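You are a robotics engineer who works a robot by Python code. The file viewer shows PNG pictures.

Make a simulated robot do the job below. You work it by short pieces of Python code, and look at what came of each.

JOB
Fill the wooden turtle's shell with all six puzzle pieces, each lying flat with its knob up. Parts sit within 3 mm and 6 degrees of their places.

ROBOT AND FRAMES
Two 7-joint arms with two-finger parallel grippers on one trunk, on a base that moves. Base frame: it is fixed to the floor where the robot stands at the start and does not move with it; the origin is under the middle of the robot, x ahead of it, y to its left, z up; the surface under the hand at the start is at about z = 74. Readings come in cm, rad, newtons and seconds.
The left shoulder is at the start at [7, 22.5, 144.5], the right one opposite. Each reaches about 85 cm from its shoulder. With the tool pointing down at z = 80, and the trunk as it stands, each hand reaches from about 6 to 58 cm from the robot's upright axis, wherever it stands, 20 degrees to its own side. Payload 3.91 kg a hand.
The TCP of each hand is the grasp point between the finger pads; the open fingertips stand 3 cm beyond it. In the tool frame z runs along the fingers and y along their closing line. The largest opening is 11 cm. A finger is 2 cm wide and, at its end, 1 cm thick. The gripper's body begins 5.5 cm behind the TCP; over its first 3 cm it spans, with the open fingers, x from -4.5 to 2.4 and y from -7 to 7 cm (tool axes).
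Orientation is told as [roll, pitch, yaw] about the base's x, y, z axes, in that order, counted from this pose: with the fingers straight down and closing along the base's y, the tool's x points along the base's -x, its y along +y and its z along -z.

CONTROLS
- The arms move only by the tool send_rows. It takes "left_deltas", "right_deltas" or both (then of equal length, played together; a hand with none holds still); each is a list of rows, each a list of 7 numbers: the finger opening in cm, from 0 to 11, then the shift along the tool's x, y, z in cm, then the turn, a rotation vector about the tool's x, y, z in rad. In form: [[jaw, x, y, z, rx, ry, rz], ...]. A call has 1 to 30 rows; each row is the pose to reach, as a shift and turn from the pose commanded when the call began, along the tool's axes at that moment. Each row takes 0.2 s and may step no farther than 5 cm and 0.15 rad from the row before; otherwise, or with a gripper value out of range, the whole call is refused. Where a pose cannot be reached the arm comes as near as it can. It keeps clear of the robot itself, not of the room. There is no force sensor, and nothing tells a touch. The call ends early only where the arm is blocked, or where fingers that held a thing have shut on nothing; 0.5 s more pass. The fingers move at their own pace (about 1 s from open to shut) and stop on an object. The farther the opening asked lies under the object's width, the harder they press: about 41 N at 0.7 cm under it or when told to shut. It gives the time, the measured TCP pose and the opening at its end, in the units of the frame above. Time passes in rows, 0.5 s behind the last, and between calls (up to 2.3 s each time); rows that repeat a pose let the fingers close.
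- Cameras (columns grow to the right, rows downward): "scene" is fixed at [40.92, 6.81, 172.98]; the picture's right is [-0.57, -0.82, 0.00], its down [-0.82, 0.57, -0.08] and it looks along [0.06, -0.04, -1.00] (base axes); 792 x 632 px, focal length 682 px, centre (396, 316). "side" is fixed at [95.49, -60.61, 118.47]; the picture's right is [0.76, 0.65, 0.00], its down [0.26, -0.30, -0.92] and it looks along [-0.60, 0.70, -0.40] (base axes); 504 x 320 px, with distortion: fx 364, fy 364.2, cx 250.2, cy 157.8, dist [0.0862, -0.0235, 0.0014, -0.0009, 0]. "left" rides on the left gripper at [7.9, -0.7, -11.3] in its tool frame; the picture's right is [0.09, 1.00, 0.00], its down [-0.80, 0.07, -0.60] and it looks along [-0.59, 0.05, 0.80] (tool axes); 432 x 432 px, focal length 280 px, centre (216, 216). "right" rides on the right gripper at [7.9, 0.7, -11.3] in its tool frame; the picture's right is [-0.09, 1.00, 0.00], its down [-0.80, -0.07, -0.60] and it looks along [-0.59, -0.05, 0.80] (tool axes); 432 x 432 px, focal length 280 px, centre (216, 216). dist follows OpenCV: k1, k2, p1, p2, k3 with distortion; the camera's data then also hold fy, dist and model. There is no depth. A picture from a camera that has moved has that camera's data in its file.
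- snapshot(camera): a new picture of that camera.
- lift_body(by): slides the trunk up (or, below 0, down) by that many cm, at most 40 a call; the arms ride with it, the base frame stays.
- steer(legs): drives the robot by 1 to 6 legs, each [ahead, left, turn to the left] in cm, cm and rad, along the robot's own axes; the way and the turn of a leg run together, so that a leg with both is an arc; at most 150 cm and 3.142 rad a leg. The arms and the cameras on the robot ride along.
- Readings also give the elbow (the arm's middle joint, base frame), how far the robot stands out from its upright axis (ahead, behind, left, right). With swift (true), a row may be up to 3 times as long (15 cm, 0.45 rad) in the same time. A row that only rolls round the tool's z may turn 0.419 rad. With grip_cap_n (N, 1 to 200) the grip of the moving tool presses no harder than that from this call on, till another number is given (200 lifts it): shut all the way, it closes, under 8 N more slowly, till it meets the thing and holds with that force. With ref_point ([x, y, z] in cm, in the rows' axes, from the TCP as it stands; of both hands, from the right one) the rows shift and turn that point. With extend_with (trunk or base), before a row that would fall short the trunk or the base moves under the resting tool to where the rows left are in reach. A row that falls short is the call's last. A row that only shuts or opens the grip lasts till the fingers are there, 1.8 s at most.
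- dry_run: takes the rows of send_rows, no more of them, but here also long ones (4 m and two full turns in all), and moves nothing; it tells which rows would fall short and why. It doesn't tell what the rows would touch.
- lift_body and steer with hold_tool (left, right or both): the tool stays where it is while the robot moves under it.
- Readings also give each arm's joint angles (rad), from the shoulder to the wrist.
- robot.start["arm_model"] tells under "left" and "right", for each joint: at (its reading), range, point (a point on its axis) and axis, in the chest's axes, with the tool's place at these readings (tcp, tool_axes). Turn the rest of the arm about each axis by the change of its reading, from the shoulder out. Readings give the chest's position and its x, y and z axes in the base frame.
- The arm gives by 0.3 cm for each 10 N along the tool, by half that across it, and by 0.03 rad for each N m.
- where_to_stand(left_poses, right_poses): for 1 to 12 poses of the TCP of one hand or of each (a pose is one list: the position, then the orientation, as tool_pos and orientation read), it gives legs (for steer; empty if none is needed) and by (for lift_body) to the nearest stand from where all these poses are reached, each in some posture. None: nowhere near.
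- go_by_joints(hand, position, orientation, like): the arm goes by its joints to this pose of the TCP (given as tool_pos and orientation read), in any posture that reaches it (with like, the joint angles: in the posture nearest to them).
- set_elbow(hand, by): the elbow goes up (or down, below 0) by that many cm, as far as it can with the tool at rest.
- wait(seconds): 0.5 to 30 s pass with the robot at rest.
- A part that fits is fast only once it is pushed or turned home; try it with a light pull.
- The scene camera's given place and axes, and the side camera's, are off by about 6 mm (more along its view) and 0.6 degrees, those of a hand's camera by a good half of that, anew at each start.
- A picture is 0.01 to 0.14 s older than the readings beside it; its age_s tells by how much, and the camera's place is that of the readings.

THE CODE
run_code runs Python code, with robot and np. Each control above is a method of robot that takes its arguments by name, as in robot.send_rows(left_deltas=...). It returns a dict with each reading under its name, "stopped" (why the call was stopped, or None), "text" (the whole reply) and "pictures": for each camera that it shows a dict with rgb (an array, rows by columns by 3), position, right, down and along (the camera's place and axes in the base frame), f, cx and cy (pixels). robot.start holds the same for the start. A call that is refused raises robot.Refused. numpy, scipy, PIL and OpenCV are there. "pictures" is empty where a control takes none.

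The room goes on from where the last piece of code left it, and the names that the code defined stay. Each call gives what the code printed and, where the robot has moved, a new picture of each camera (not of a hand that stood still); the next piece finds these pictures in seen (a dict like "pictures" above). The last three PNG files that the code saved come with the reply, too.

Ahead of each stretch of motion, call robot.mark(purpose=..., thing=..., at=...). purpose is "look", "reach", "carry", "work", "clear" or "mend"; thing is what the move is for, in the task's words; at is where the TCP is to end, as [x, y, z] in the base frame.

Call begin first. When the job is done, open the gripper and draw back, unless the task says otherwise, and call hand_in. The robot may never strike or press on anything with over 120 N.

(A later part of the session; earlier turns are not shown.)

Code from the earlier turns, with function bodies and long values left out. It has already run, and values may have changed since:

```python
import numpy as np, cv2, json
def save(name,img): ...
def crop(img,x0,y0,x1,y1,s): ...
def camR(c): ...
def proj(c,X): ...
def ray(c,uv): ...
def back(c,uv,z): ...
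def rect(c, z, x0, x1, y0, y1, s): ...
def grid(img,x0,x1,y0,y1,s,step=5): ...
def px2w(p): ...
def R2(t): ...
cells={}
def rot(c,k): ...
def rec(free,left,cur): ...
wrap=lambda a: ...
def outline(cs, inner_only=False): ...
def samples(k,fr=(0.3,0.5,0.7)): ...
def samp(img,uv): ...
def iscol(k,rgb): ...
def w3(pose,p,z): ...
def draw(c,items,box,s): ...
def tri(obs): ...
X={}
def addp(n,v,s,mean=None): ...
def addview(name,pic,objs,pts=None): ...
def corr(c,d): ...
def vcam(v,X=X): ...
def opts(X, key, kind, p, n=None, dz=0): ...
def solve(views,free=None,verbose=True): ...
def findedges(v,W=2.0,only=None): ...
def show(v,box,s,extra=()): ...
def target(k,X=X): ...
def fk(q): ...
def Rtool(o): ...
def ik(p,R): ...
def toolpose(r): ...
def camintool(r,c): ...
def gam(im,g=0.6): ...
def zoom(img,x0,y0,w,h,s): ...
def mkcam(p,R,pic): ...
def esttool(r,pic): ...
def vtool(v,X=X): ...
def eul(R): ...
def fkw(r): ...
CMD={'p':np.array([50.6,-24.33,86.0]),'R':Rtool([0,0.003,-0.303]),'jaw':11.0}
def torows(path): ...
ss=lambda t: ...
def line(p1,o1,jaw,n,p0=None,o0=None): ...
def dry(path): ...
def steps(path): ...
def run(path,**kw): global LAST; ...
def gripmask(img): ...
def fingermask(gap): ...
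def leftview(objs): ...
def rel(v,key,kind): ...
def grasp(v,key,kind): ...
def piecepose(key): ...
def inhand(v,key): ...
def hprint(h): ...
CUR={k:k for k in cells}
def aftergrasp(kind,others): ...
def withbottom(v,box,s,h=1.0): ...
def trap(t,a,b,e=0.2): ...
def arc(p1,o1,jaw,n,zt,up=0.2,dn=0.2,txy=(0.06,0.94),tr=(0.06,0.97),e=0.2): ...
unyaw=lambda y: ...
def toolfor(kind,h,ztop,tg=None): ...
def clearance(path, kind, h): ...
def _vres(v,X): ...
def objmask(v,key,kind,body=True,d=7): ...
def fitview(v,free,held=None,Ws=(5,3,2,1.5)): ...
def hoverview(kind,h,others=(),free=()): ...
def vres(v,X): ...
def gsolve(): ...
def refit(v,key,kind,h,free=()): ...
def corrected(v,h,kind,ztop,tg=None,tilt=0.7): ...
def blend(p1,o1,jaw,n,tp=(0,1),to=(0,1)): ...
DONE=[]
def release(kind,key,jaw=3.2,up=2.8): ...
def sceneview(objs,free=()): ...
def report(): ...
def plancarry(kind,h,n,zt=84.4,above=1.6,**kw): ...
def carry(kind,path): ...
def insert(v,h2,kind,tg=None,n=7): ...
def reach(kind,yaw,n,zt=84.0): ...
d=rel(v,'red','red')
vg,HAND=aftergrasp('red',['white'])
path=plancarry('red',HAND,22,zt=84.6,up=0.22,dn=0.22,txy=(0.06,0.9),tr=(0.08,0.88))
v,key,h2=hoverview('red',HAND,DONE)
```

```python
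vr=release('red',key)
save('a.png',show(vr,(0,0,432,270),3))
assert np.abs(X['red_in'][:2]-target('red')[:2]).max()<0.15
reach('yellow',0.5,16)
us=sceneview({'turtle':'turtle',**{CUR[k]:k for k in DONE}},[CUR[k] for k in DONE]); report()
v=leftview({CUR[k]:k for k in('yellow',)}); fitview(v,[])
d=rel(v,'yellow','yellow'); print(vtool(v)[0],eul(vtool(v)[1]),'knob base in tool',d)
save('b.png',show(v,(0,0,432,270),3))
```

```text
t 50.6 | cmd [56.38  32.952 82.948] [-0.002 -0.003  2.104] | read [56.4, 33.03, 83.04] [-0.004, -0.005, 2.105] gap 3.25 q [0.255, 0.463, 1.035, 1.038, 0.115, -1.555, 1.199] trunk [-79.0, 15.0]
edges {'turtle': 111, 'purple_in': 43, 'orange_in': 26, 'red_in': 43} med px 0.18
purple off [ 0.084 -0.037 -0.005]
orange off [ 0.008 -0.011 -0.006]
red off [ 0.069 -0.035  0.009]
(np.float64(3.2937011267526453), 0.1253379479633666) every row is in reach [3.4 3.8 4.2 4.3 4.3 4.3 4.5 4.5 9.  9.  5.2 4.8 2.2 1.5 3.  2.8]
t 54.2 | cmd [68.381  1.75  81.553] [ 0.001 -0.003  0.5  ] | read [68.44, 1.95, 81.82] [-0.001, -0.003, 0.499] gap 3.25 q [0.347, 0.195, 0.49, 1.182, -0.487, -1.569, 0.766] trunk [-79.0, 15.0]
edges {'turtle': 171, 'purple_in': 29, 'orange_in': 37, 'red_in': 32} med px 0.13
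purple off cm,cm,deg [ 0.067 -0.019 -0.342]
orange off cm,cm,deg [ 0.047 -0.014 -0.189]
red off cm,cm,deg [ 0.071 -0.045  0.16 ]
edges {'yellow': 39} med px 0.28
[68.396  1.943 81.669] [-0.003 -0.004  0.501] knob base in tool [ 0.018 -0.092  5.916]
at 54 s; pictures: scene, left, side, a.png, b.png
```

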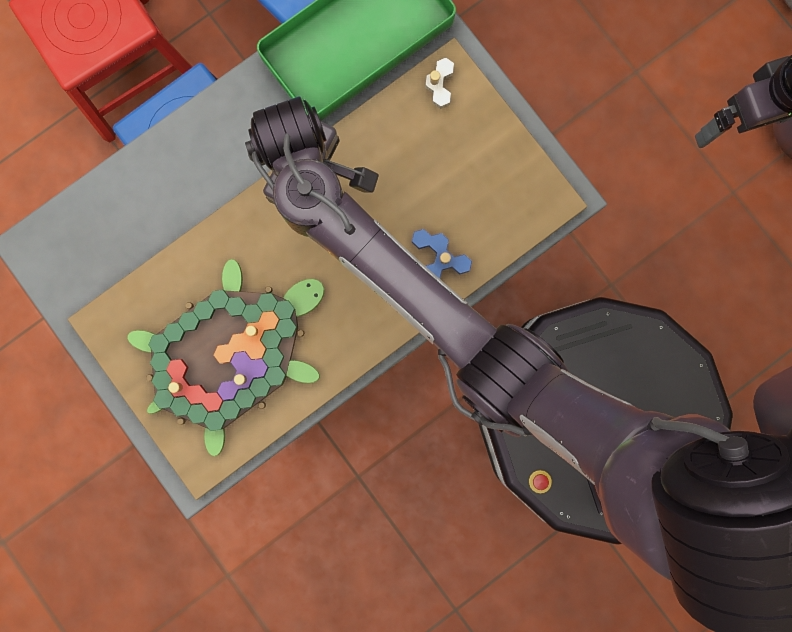

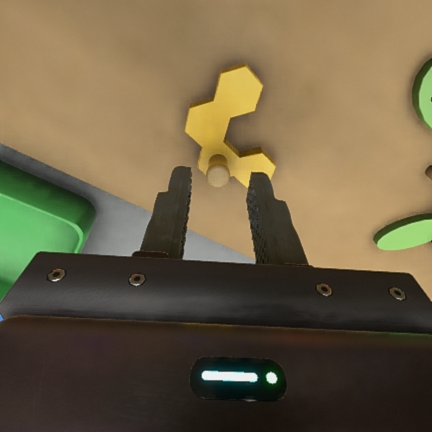

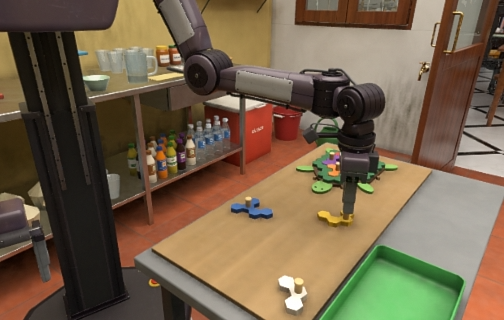

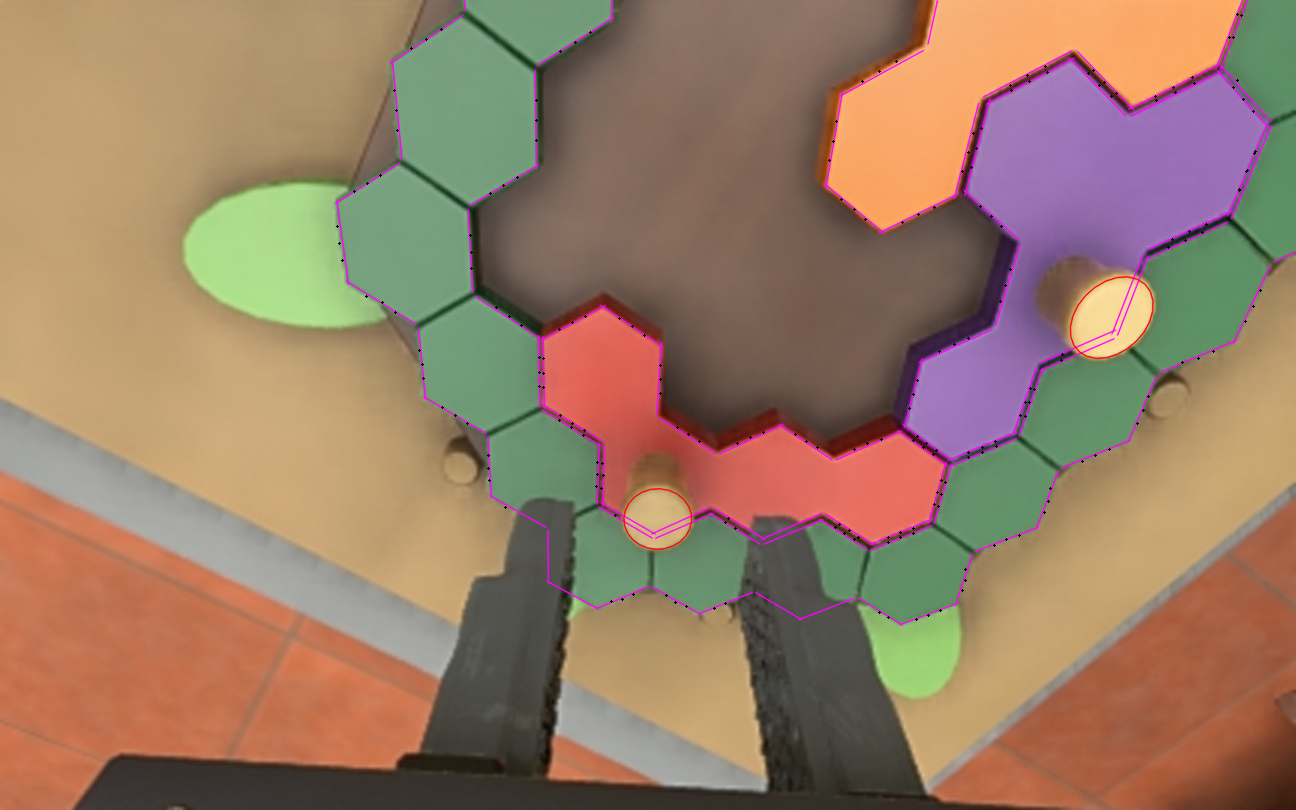

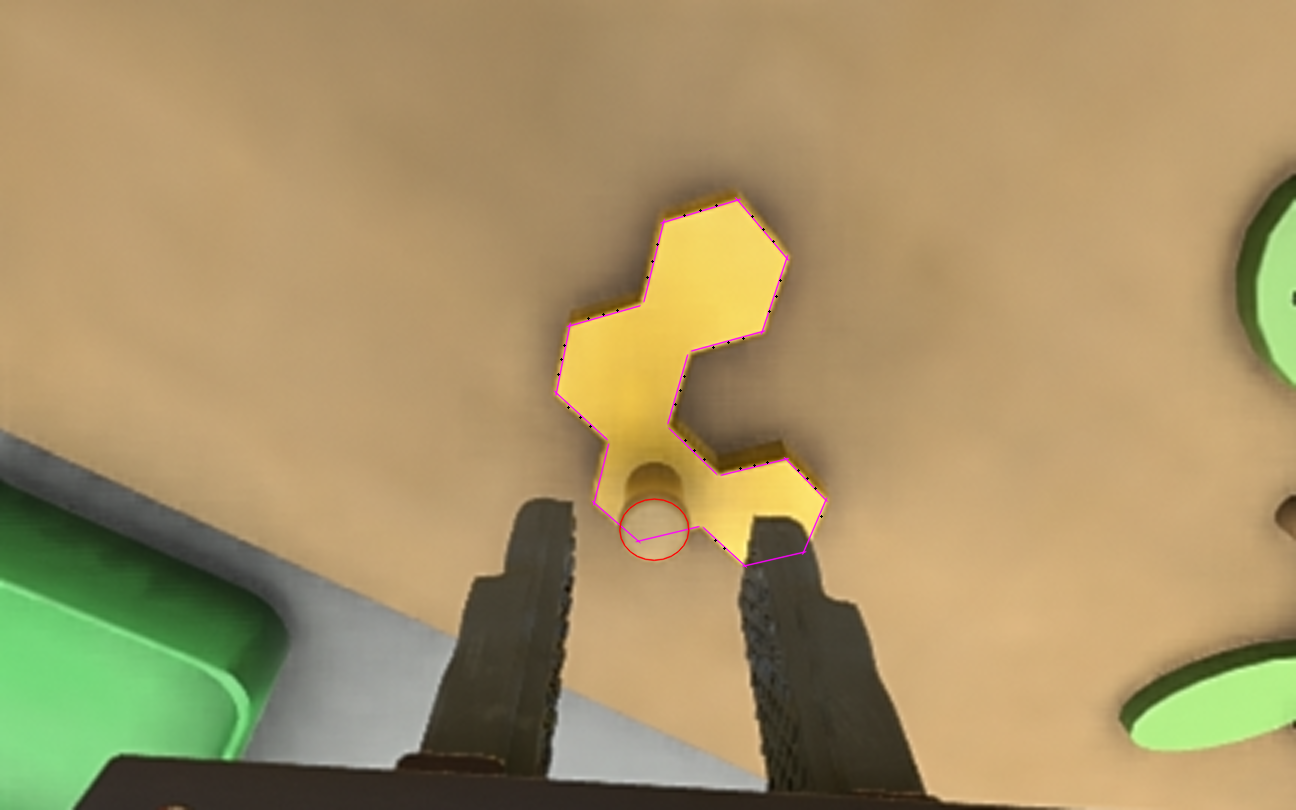

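```python
KI={k:i for i,k in enumerate(list(cells)+['turtle'])}; addp('bk',np.zeros(7),[0.3]*6+[0.01])
def _vres(v,X):
    c=vcam(v,X); r=[]
    for key,kind,p,knob,uv,sg in v['pts']:
        r.append((proj(c,opts(X,key,kind,np.array(p,float),None,X['hk'][0] if knob else 0))-uv)/sg)
    for key,kind,p,n,uv,nn in v['edges']:
        r.append((np.sum((proj(c,opts(X,key,kind,p,n))-uv)*nn,-1)+X['b_'+v['name']][int(kind=='turtle')]+X['bk'][KI[kind]]*(v['name']=='left'))/0.5)
    return np.concatenate(r) if r else np.zeros(0)
gsolve(); print(X['bk']); report()
d=rel(v,'yellow','yellow'); print('knob base in tool',d)
assert np.abs(d[:2]).max()<0.3 and abs(d[2]-5.8)<0.3
r=grasp(v,'yellow','yellow')
vg,HAND=aftergrasp('yellow',[])
save('a.png',withbottom(vg,(90,50,390,270),5))
path=plancarry('yellow',HAND,28,zt=84.6,up=0.2,dn=0.18,txy=(0.05,0.87),tr=(0.05,0.87),e=0.14)
```

```text
a [2.593] [0.003]
zp [75.763] [0.069]
zr [76.523] [0.069]
zin [76.7] [0.069]
g [0.085] [0.004]
gr [0.075] [0.003]
fx [0.049] [0.035]
b_left [0.224 0.32 ] [0.125 0.042]
turtle [56.303 33.089 -1.534] [0.034 0.037 0.001]
cam_left [-0.231 -0.307 -0.067  0.004 -0.     0.003] [0.019 0.041 0.056 0.001 0.001 0.001]
[ 0.089 -0.146 -0.108  0.116 -0.106  0.38   0.   ]
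purple off cm,cm,deg [ 0.074 -0.032 -0.239]
orange off cm,cm,deg [ 0.032 -0.013 -0.091]
red off cm,cm,deg [ 0.067 -0.033  0.444]
knob base in tool [ 0.003 -0.09   5.953]
t 56.6 | cmd [68.427  1.676 78.95 ] [ 0.001 -0.003  0.5  ] | read [68.52, 1.87, 79.13] [0.001, 0.001, 0.503] gap 1.34 q [0.353, 0.222, 0.45, 1.089, -0.459, -1.491, 0.764] trunk [-79.0, 15.0]
n 34 med 0.18105240511166396 moved [ 0.038 -0.053  0.022] tool [68.546  1.816 79.053] [-0.001  0.003  0.502]
in hand (array([0.038, 0.001, 3.29 ]), array([ 1.42 , -0.003,  0.001]))
[54.045 29.018 81.59 ] [ 0.    -0.004  3.329] (np.float64(2.0148733314147593), 0.14328288108373607) every row is in reach [ 9.   9.   9.   9.   9.   9.   9.   9.   9.   9.   9.   3.8  3.6  3.6  1.6  1.6  1.6  1.6  3.6  1.6  1.6  1.6  1.6  1.3  0.5 -0.4 -1.1 -1.4]
at 57 s; pictures: scene, left, side, a.png
```

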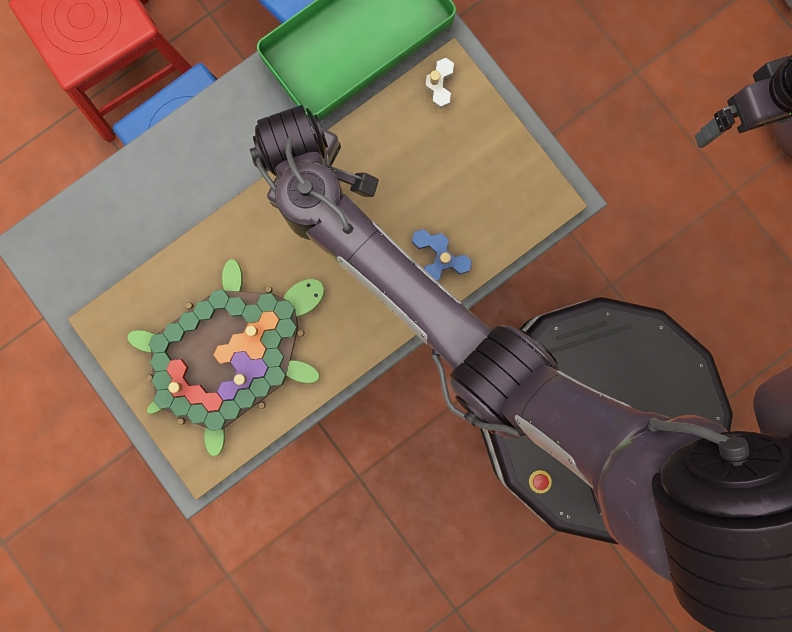

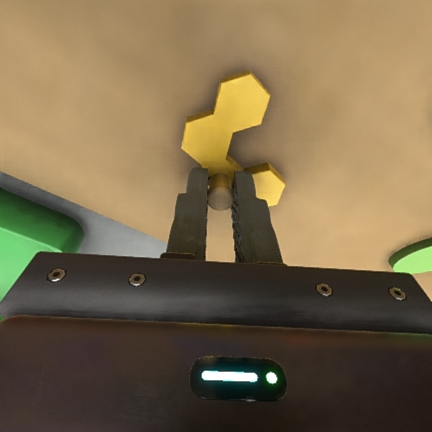

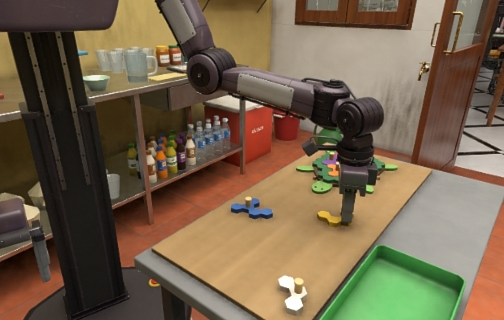

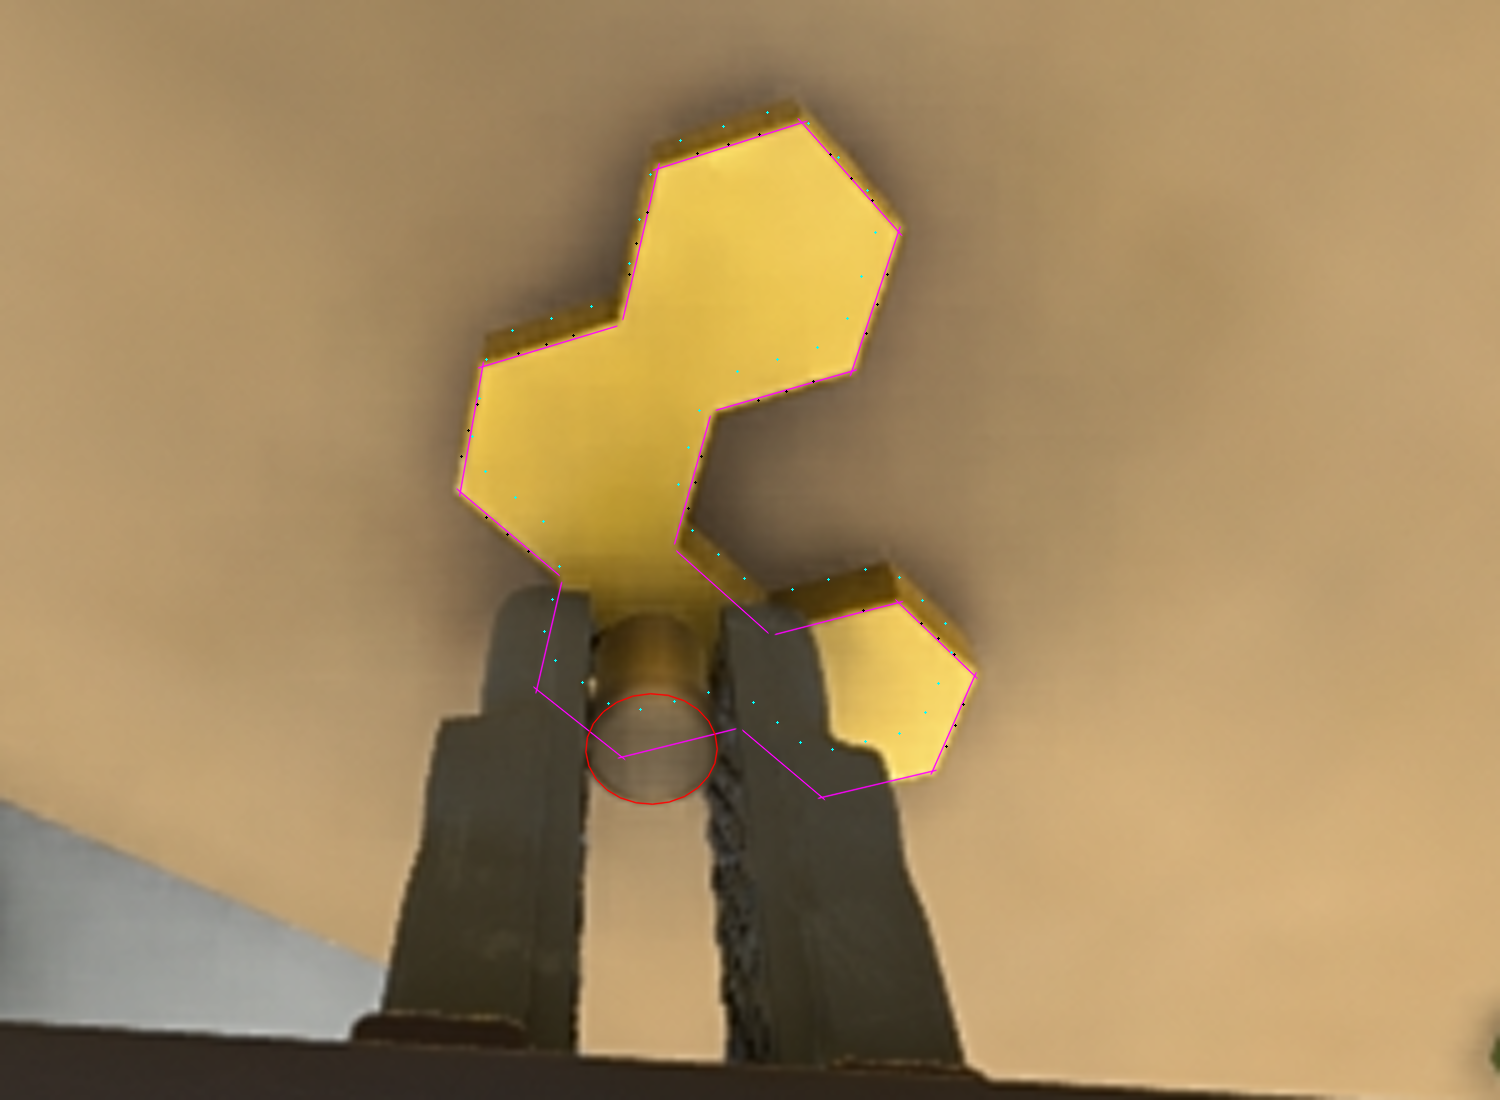

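```python
carry('yellow',path)
v,key,h2=hoverview('yellow',HAND,DONE)
save('a.png',withbottom(v,(0,0,432,270),4))
```

```text
t 62.5 | cmd [54.045 29.018 81.59 ] [ 0.    -0.004 -2.954] | read [54.07, 29.06, 81.75] [0.002, -0.004, -2.956] gap 1.34 q [0.213, 0.333, 0.976, 1.187, 0.541, -1.583, 2.075] trunk [-79.0, 15.0]
edges {'turtle': 138, 'purple_in': 20, 'orange_in': 28, 'red_in': 24, 'yellow_h29': 32} med px 0.2
edges {'turtle': 138, 'purple_in': 20, 'orange_in': 28, 'red_in': 24, 'yellow_h29': 30} med px 0.19
tool [54.031 29.181 81.626] [ 0.001  0.    -2.957] in hand (array([0.044, 0.007, 3.285]), array([ 1.421, -0.002,  0.001])) before (array([0.038, 0.001, 3.29 ]), array([ 1.42 , -0.003,  0.001]))
piece [54.078 29.18  -1.536 78.341 -0.002  0.001] target [54.2   29.12  -1.534]
at 63 s; pictures: scene, left, side, a.png
```

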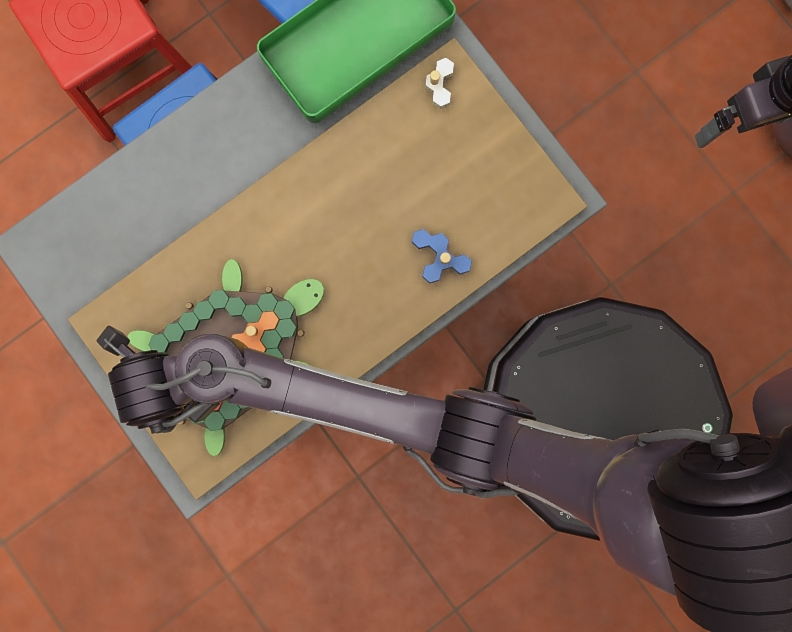

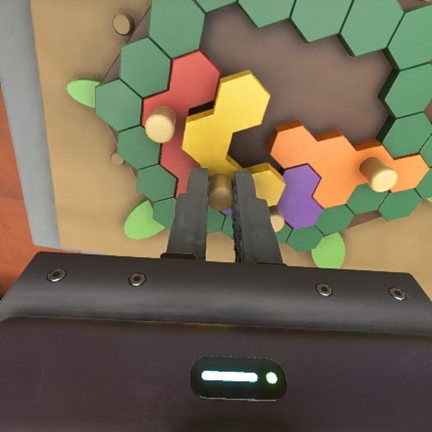

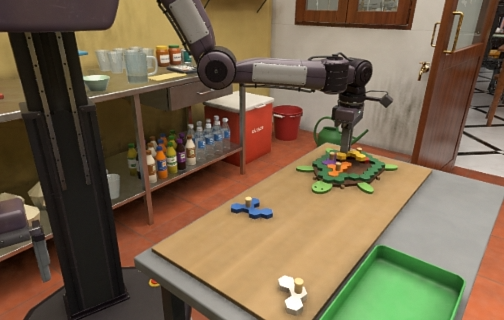

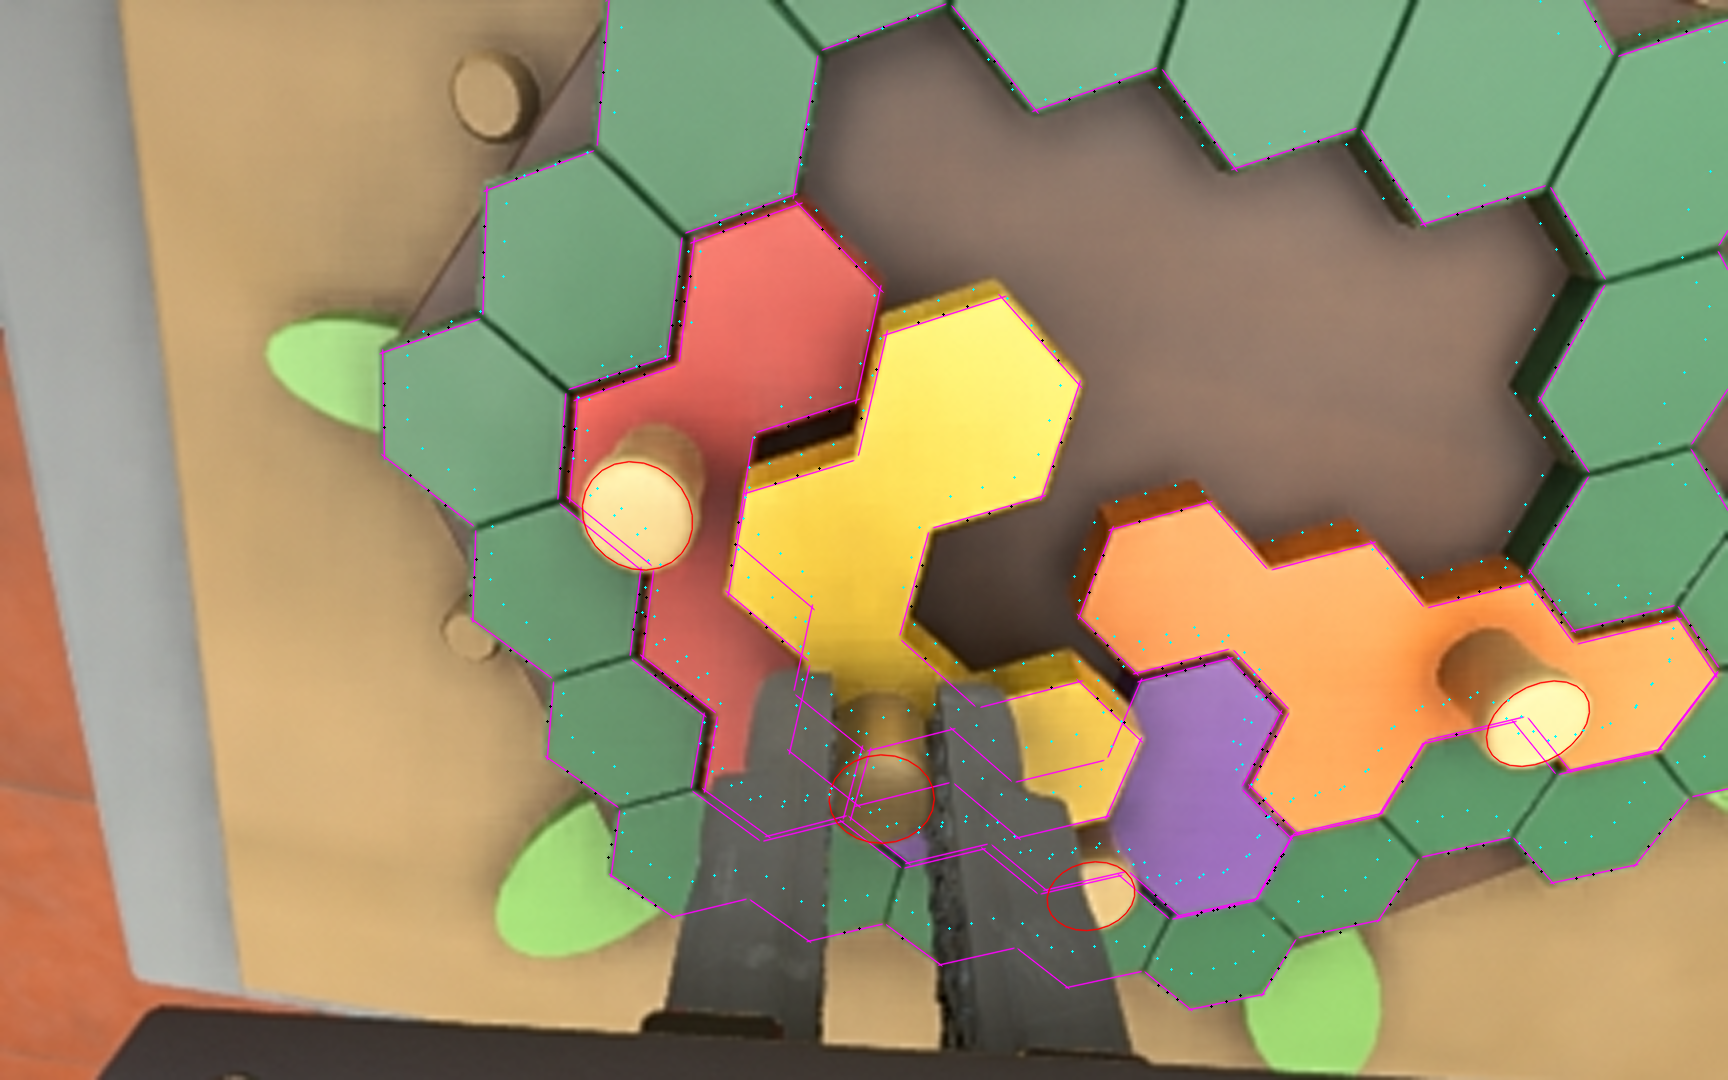

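```python
r=insert(v,h2,'yellow',target('yellow')+[0.02,0.005,-0.002])
v,key,h2=hoverview('yellow',HAND,DONE)
save('a.png',show(v,(90,30,390,270),5))
```

```text
move [ 0.144 -0.057 -1.681] [-0. -0. -0.]
t 64.3 | cmd [54.189 28.961 79.909] [-0.    -0.004 -2.954] | read [54.24, 29.03, 79.99] [0.002, -0.002, -2.956] gap 1.34 q [0.236, 0.328, 0.993, 1.131, 0.531, -1.525, 2.07] trunk [-79.0, 15.0]
edges {'turtle': 129, 'purple_in': 25, 'orange_in': 39, 'red_in': 21, 'yellow_h30': 33} med px 0.21
edges {'turtle': 130, 'purple_in': 25, 'orange_in': 39, 'red_in': 21, 'yellow_h30': 34} med px 0.23
tool [54.246 29.079 79.964] [ 0.002  0.002 -2.957] in hand (array([0.042, 0.003, 3.281]), array([ 1.42 , -0.003,  0.002])) before (array([0.038, 0.001, 3.29 ]), array([ 1.42 , -0.003,  0.001]))
piece [54.296 29.079 -1.537 76.683 -0.004 -0.   ] target [54.2   29.12  -1.534]
at 64 s; pictures: scene, left, side, a.png
```

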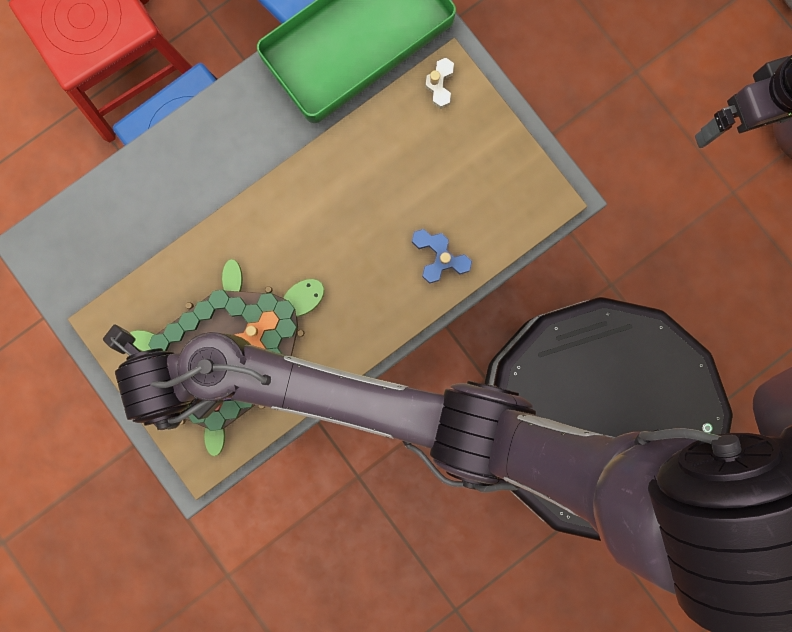

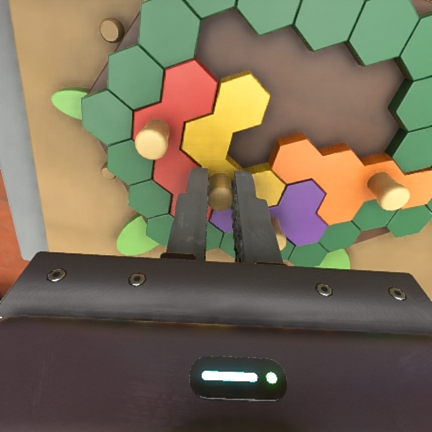

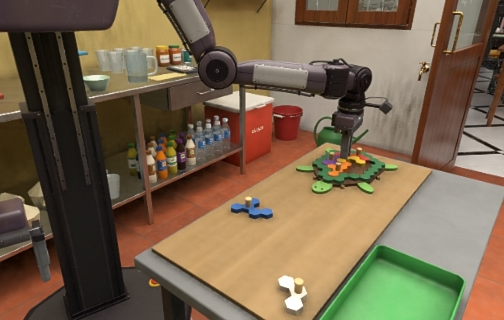

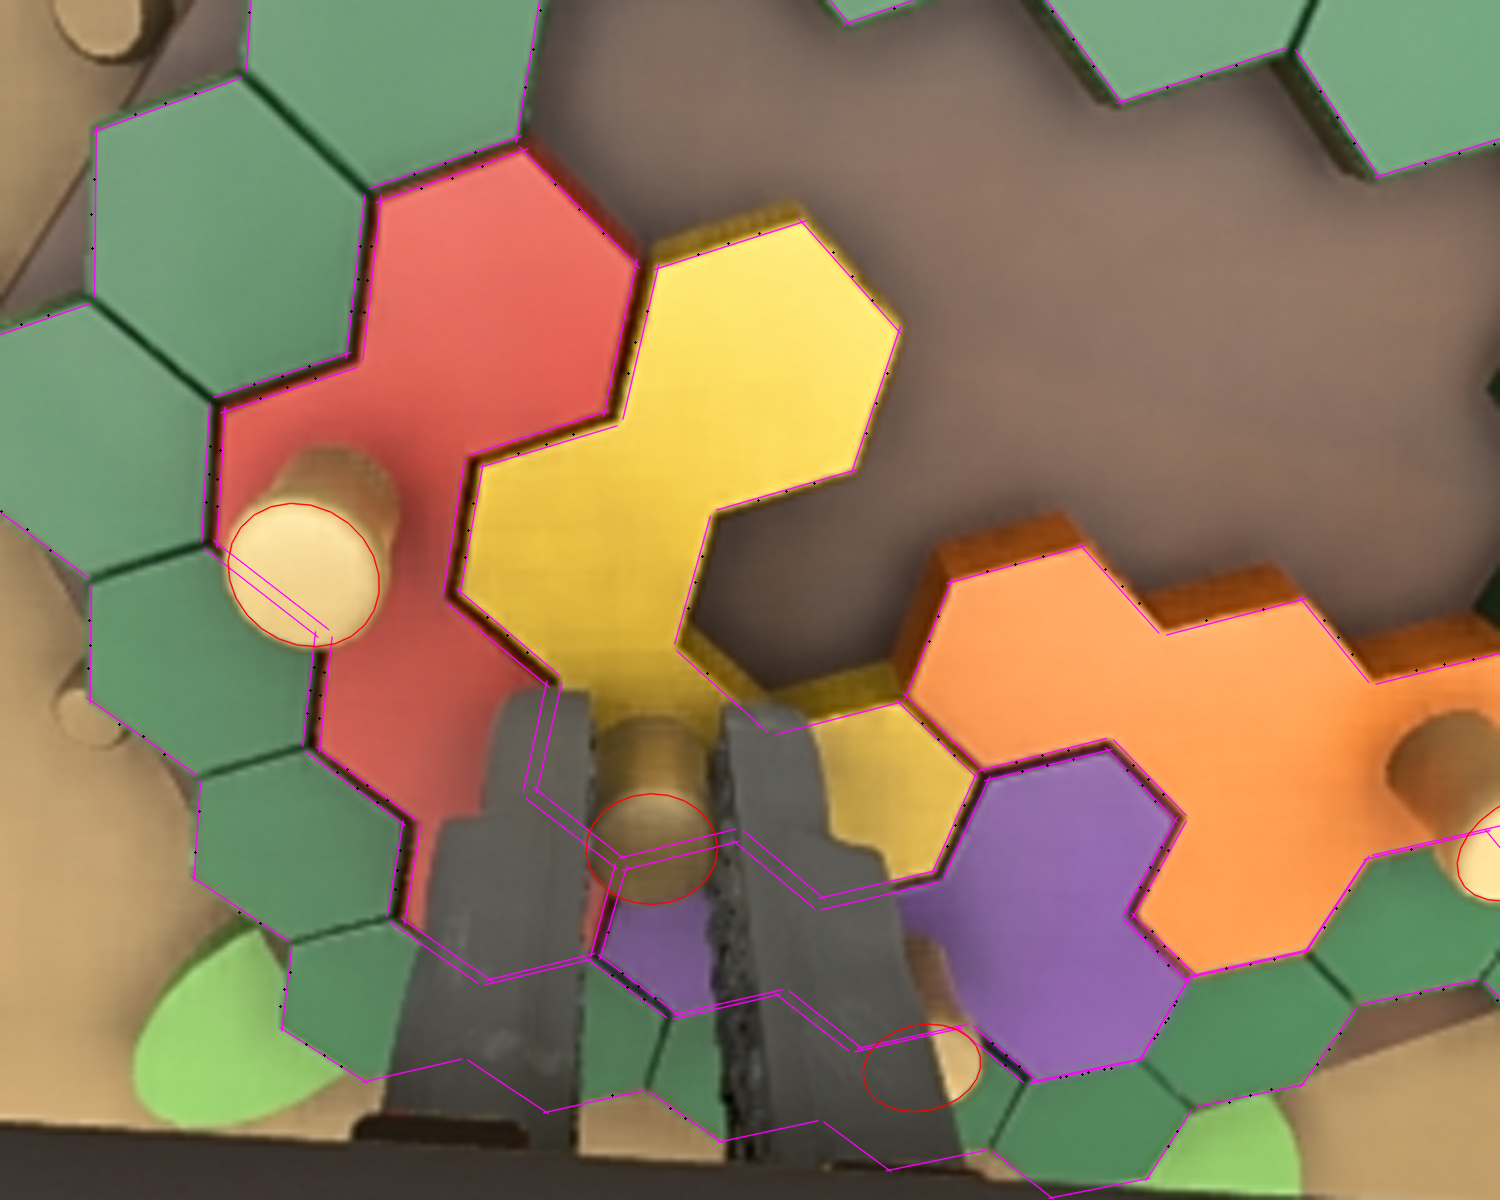

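```python
r=run(blend(CMD['p']+[-0.11,0.05,0.03],eul(CMD['R']),0.0,2))
v,key,h2=hoverview('yellow',HAND,DONE)
assert np.abs(X[key][:2]-target('yellow')[:2]).max()<0.11
vr=release('yellow',key)
save('a.png',show(vr,(0,0,432,270),3))
```

```text
t 64.9 | cmd [54.079 29.011 79.939] [-0.    -0.004 -2.954] | read [54.11, 29.22, 79.94] [0.002, -0.002, -2.956] gap 1.34 q [0.234, 0.328, 0.997, 1.131, 0.531, -1.525, 2.068] trunk [-79.0, 15.0]
edges {'turtle': 131, 'purple_in': 24, 'orange_in': 39, 'red_in': 22, 'yellow_h31': 32} med px 0.21
edges {'turtle': 131, 'purple_in': 24, 'orange_in': 39, 'red_in': 21, 'yellow_h31': 32} med px 0.21
tool [54.14 29.16 79.95] [ 0.001  0.002 -2.957] in hand (array([0.045, 0.012, 3.287]), array([ 1.421, -0.003,  0.002])) before (array([0.038, 0.001, 3.29 ]), array([ 1.42 , -0.003,  0.001]))
piece [54.196 29.155 -1.536 76.663 -0.003 -0.   ] target [54.2   29.12  -1.534]
t 66.6 | cmd [54.079 29.011 82.739] [-0.    -0.004 -2.954] | read [54.03, 29.22, 82.79] [0.002, -0.004, -2.956] gap 3.27 q [0.201, 0.34, 0.96, 1.216, 0.564, -1.618, 2.066] trunk [-79.0, 15.0]
edges {'turtle': 149, 'purple_in': 30, 'orange_in': 52, 'red_in': 42, 'yellow_in': 42} med px 0.17
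purple off [ 0.001 -0.036  0.014]
orange off [ 0.034 -0.035 -0.004]
red off [-0.042  0.06  -0.002]
yellow off [-0.06   0.096  0.006]
at 67 s; pictures: scene, left, side, a.png
```

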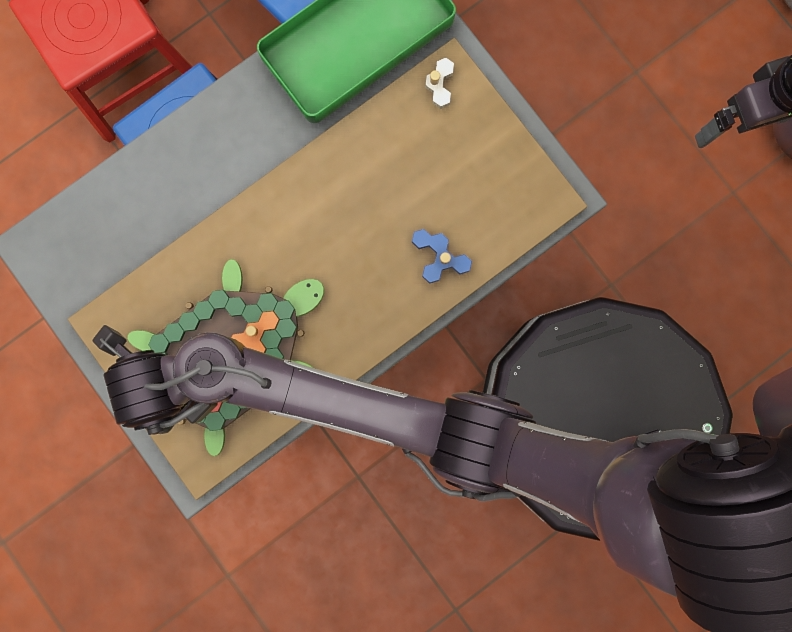

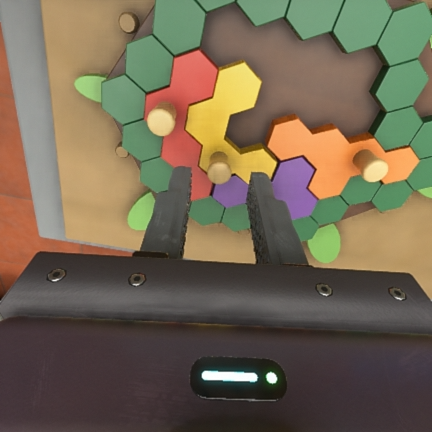

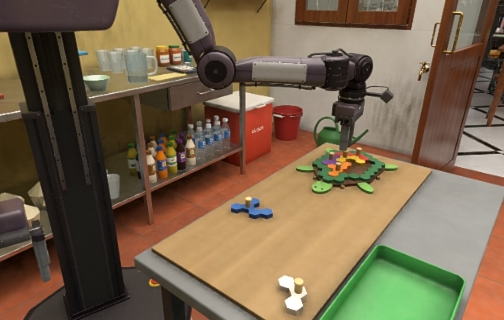

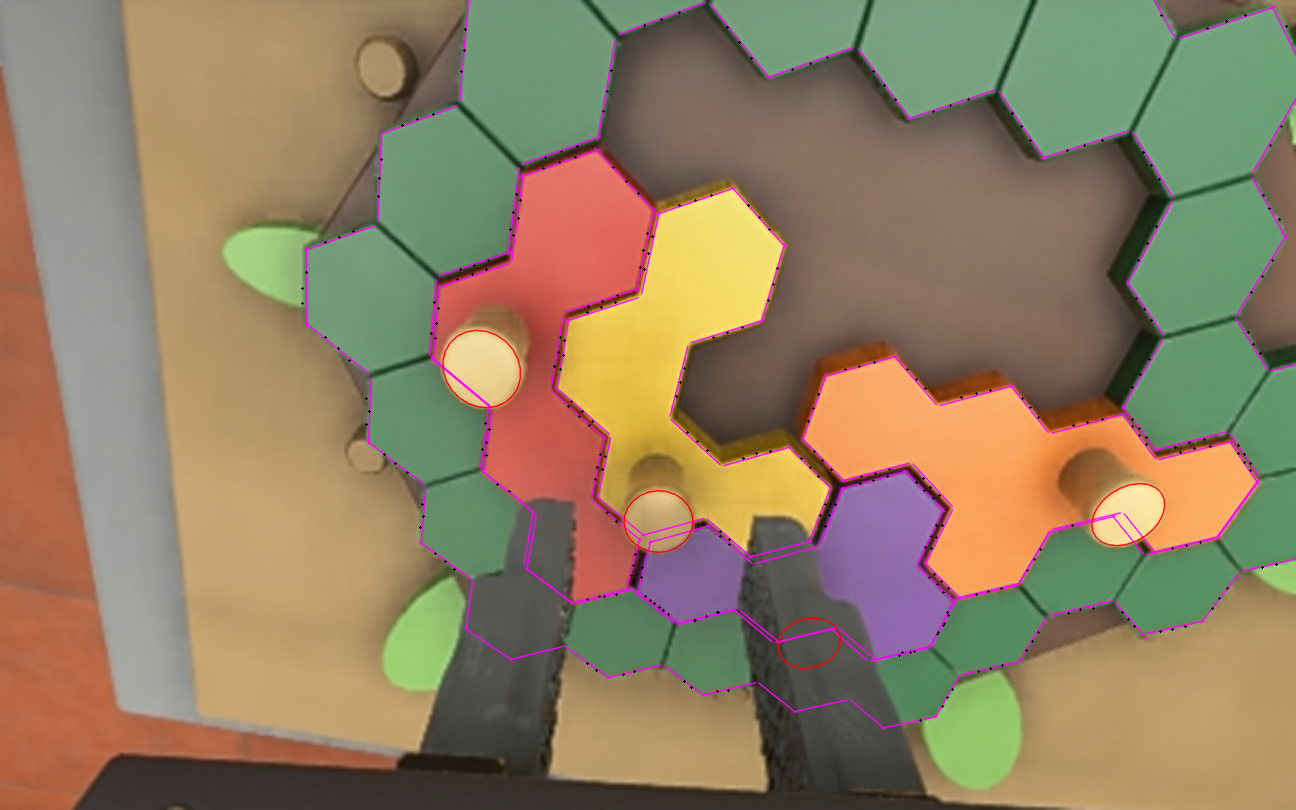

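```python
T0=X['turtle'].copy()
reach('blue',1.9,16)
us=sceneview({'turtle':'turtle',**{CUR[k]:k for k in DONE}},['turtle']+[CUR[k] for k in DONE]); report(); print('turtle moved',X['turtle']-T0)
v=leftview({CUR[k]:k for k in('blue',)}); fitview(v,[])
d=rel(v,'blue','blue'); print(vtool(v)[0],eul(vtool(v)[1]),'knob base in tool',d)
save('b.png',show(v,(0,0,432,270),3))
```

```text
(np.float64(3.663321873278819), 0.11165088207262953) every row is in reach [1.2 1.7 2.1 2.3 4.3 4.5 4.5 9.  9.  9.  9.  4.8 2.2 1.5 3.  0.8]
t 70.7 | cmd [49.884 -7.933 81.563] [ 0.001 -0.003  1.9  ] | read [50.02, -7.49, 81.67] [0.003, -0.004, 1.905] gap 3.27 q [-0.264, -0.012, 0.138, 1.909, 0.258, -1.651, 1.815] trunk [-79.0, 15.0]
edges {'turtle': 168, 'purple_in': 30, 'orange_in': 37, 'red_in': 30, 'yellow_in': 30} med px 0.13
purple off cm,cm,deg [0.01  0.011 0.561]
orange off cm,cm,deg [ 0.04  -0.01  -0.337]
red off cm,cm,deg [-0.017  0.081  0.   ]
yellow off cm,cm,deg [-0.028  0.098  0.294]
turtle moved [-0.001  0.006  0.   ]
edges {'blue': 62} med px 0.27
[49.983 -7.738 81.61 ] [ 0.002 -0.002  1.906] knob base in tool [0.091 0.046 5.847]
at 71 s; pictures: scene, left, side, b.png
```

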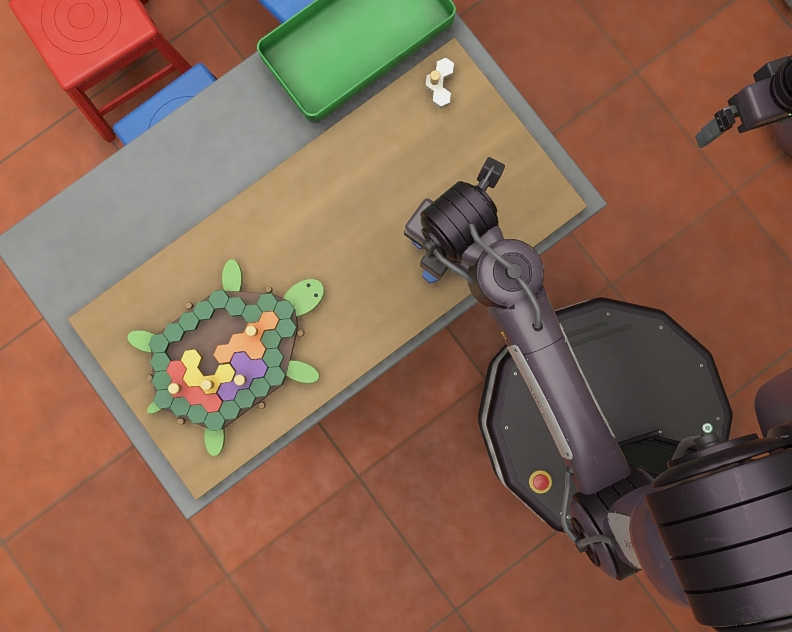

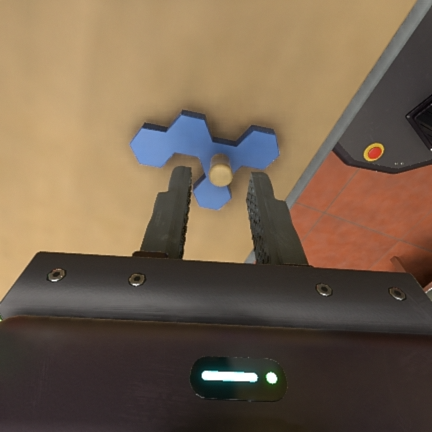

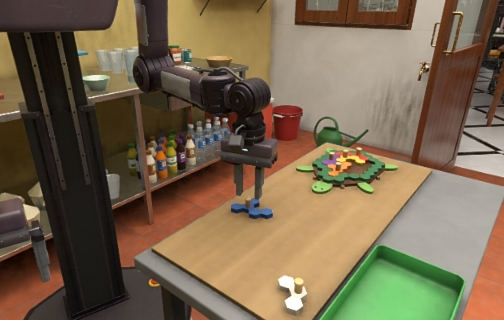

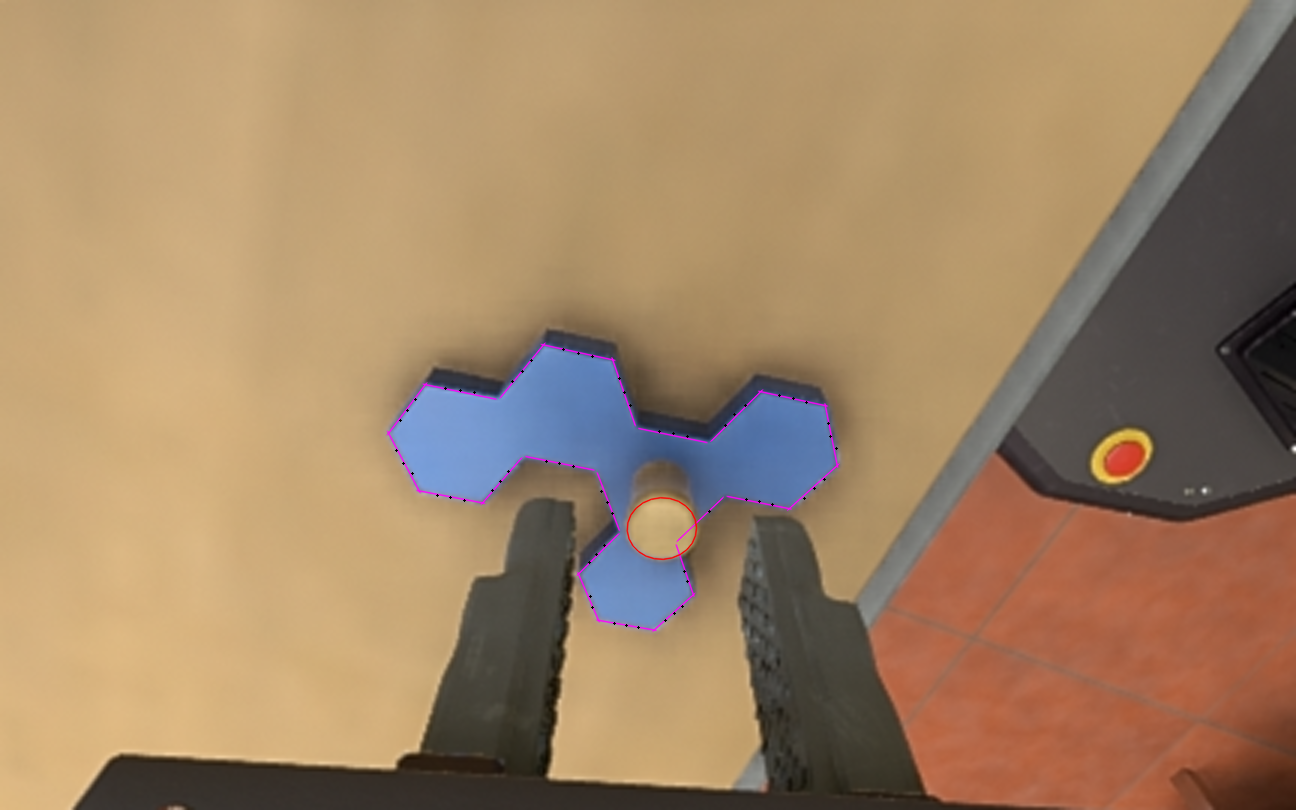

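```python
r=grasp(v,'blue','blue')
assert 1.2<r['left_finger_gap']<1.45
vg,HAND=aftergrasp('blue',[])
save('b.png',withbottom(vg,(70,70,370,270),4))
assert np.abs(HAND[0][:2]).max()<0.25 and len(vres(vg,X))>25
path=plancarry('blue',HAND,20,zt=84.6,up=0.25,dn=0.22,txy=(0.05,0.84),tr=(0.08,0.8))
carry('blue',path)
v,key,h2=hoverview('blue',HAND,DONE)
save('a.png',withbottom(v,(0,0,432,270),4))
```

```text
t 73.4 | cmd [49.865 -8.027 79.066] [ 0.001 -0.003  1.9  ] | read [49.96, -7.93, 79.17] [0.002, 0.003, 1.9] gap 1.32 q [-0.258, -0.044, 0.154, 1.84, 0.255, -1.574, 1.787] trunk [-79.0, 15.0]
n 44 med 0.23680365005173482 moved [-0.121  0.082  0.001] tool [49.901 -7.946 79.093] [0.002 0.004 1.901]
in hand (array([-0.22 , -0.005,  3.33 ]), array([-2.216, -0.004, -0.002]))
[58.868 26.536 81.631] [ 0.    -0.004  2.776] (np.float64(3.3776158190647494), 0.07604705431097629) every row is in reach [ 9.   9.   9.   9.   9.   9.   9.   9.   3.7  3.6  1.6  1.6  1.6  1.6  3.6  1.5  0.9 -0.1 -1.  -1.4]
t 78.5 | cmd [58.868 26.536 81.631] [ 0.    -0.004  2.776] | read [58.79, 26.68, 81.52] [0.004, -0.003, 2.772] gap 1.32 q [0.286, 0.354, 0.887, 1.105, 0.424, -1.555, 1.714] trunk [-79.0, 15.0]
edges {'turtle': 165, 'purple_in': 20, 'orange_in': 37, 'red_in': 15, 'yellow_in': 6, 'blue_h36': 44} med px 0.19
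edges {'turtle': 165, 'purple_in': 20, 'orange_in': 37, 'red_in': 15, 'yellow_in': 6, 'blue_h36': 44} med px 0.19
tool [58.812 26.681 81.574] [0.003 0.001 2.773] in hand (array([-0.213,  0.003,  3.322]), array([-2.214, -0.005, -0.003])) before (array([-0.22 , -0.005,  3.33 ]), array([-2.216, -0.004, -0.002]))
piece [58.612 26.743  0.559 78.252  0.001  0.004] target [58.785 26.699  0.561]
at 78 s; pictures: scene, left, side, b.png, a.png
```

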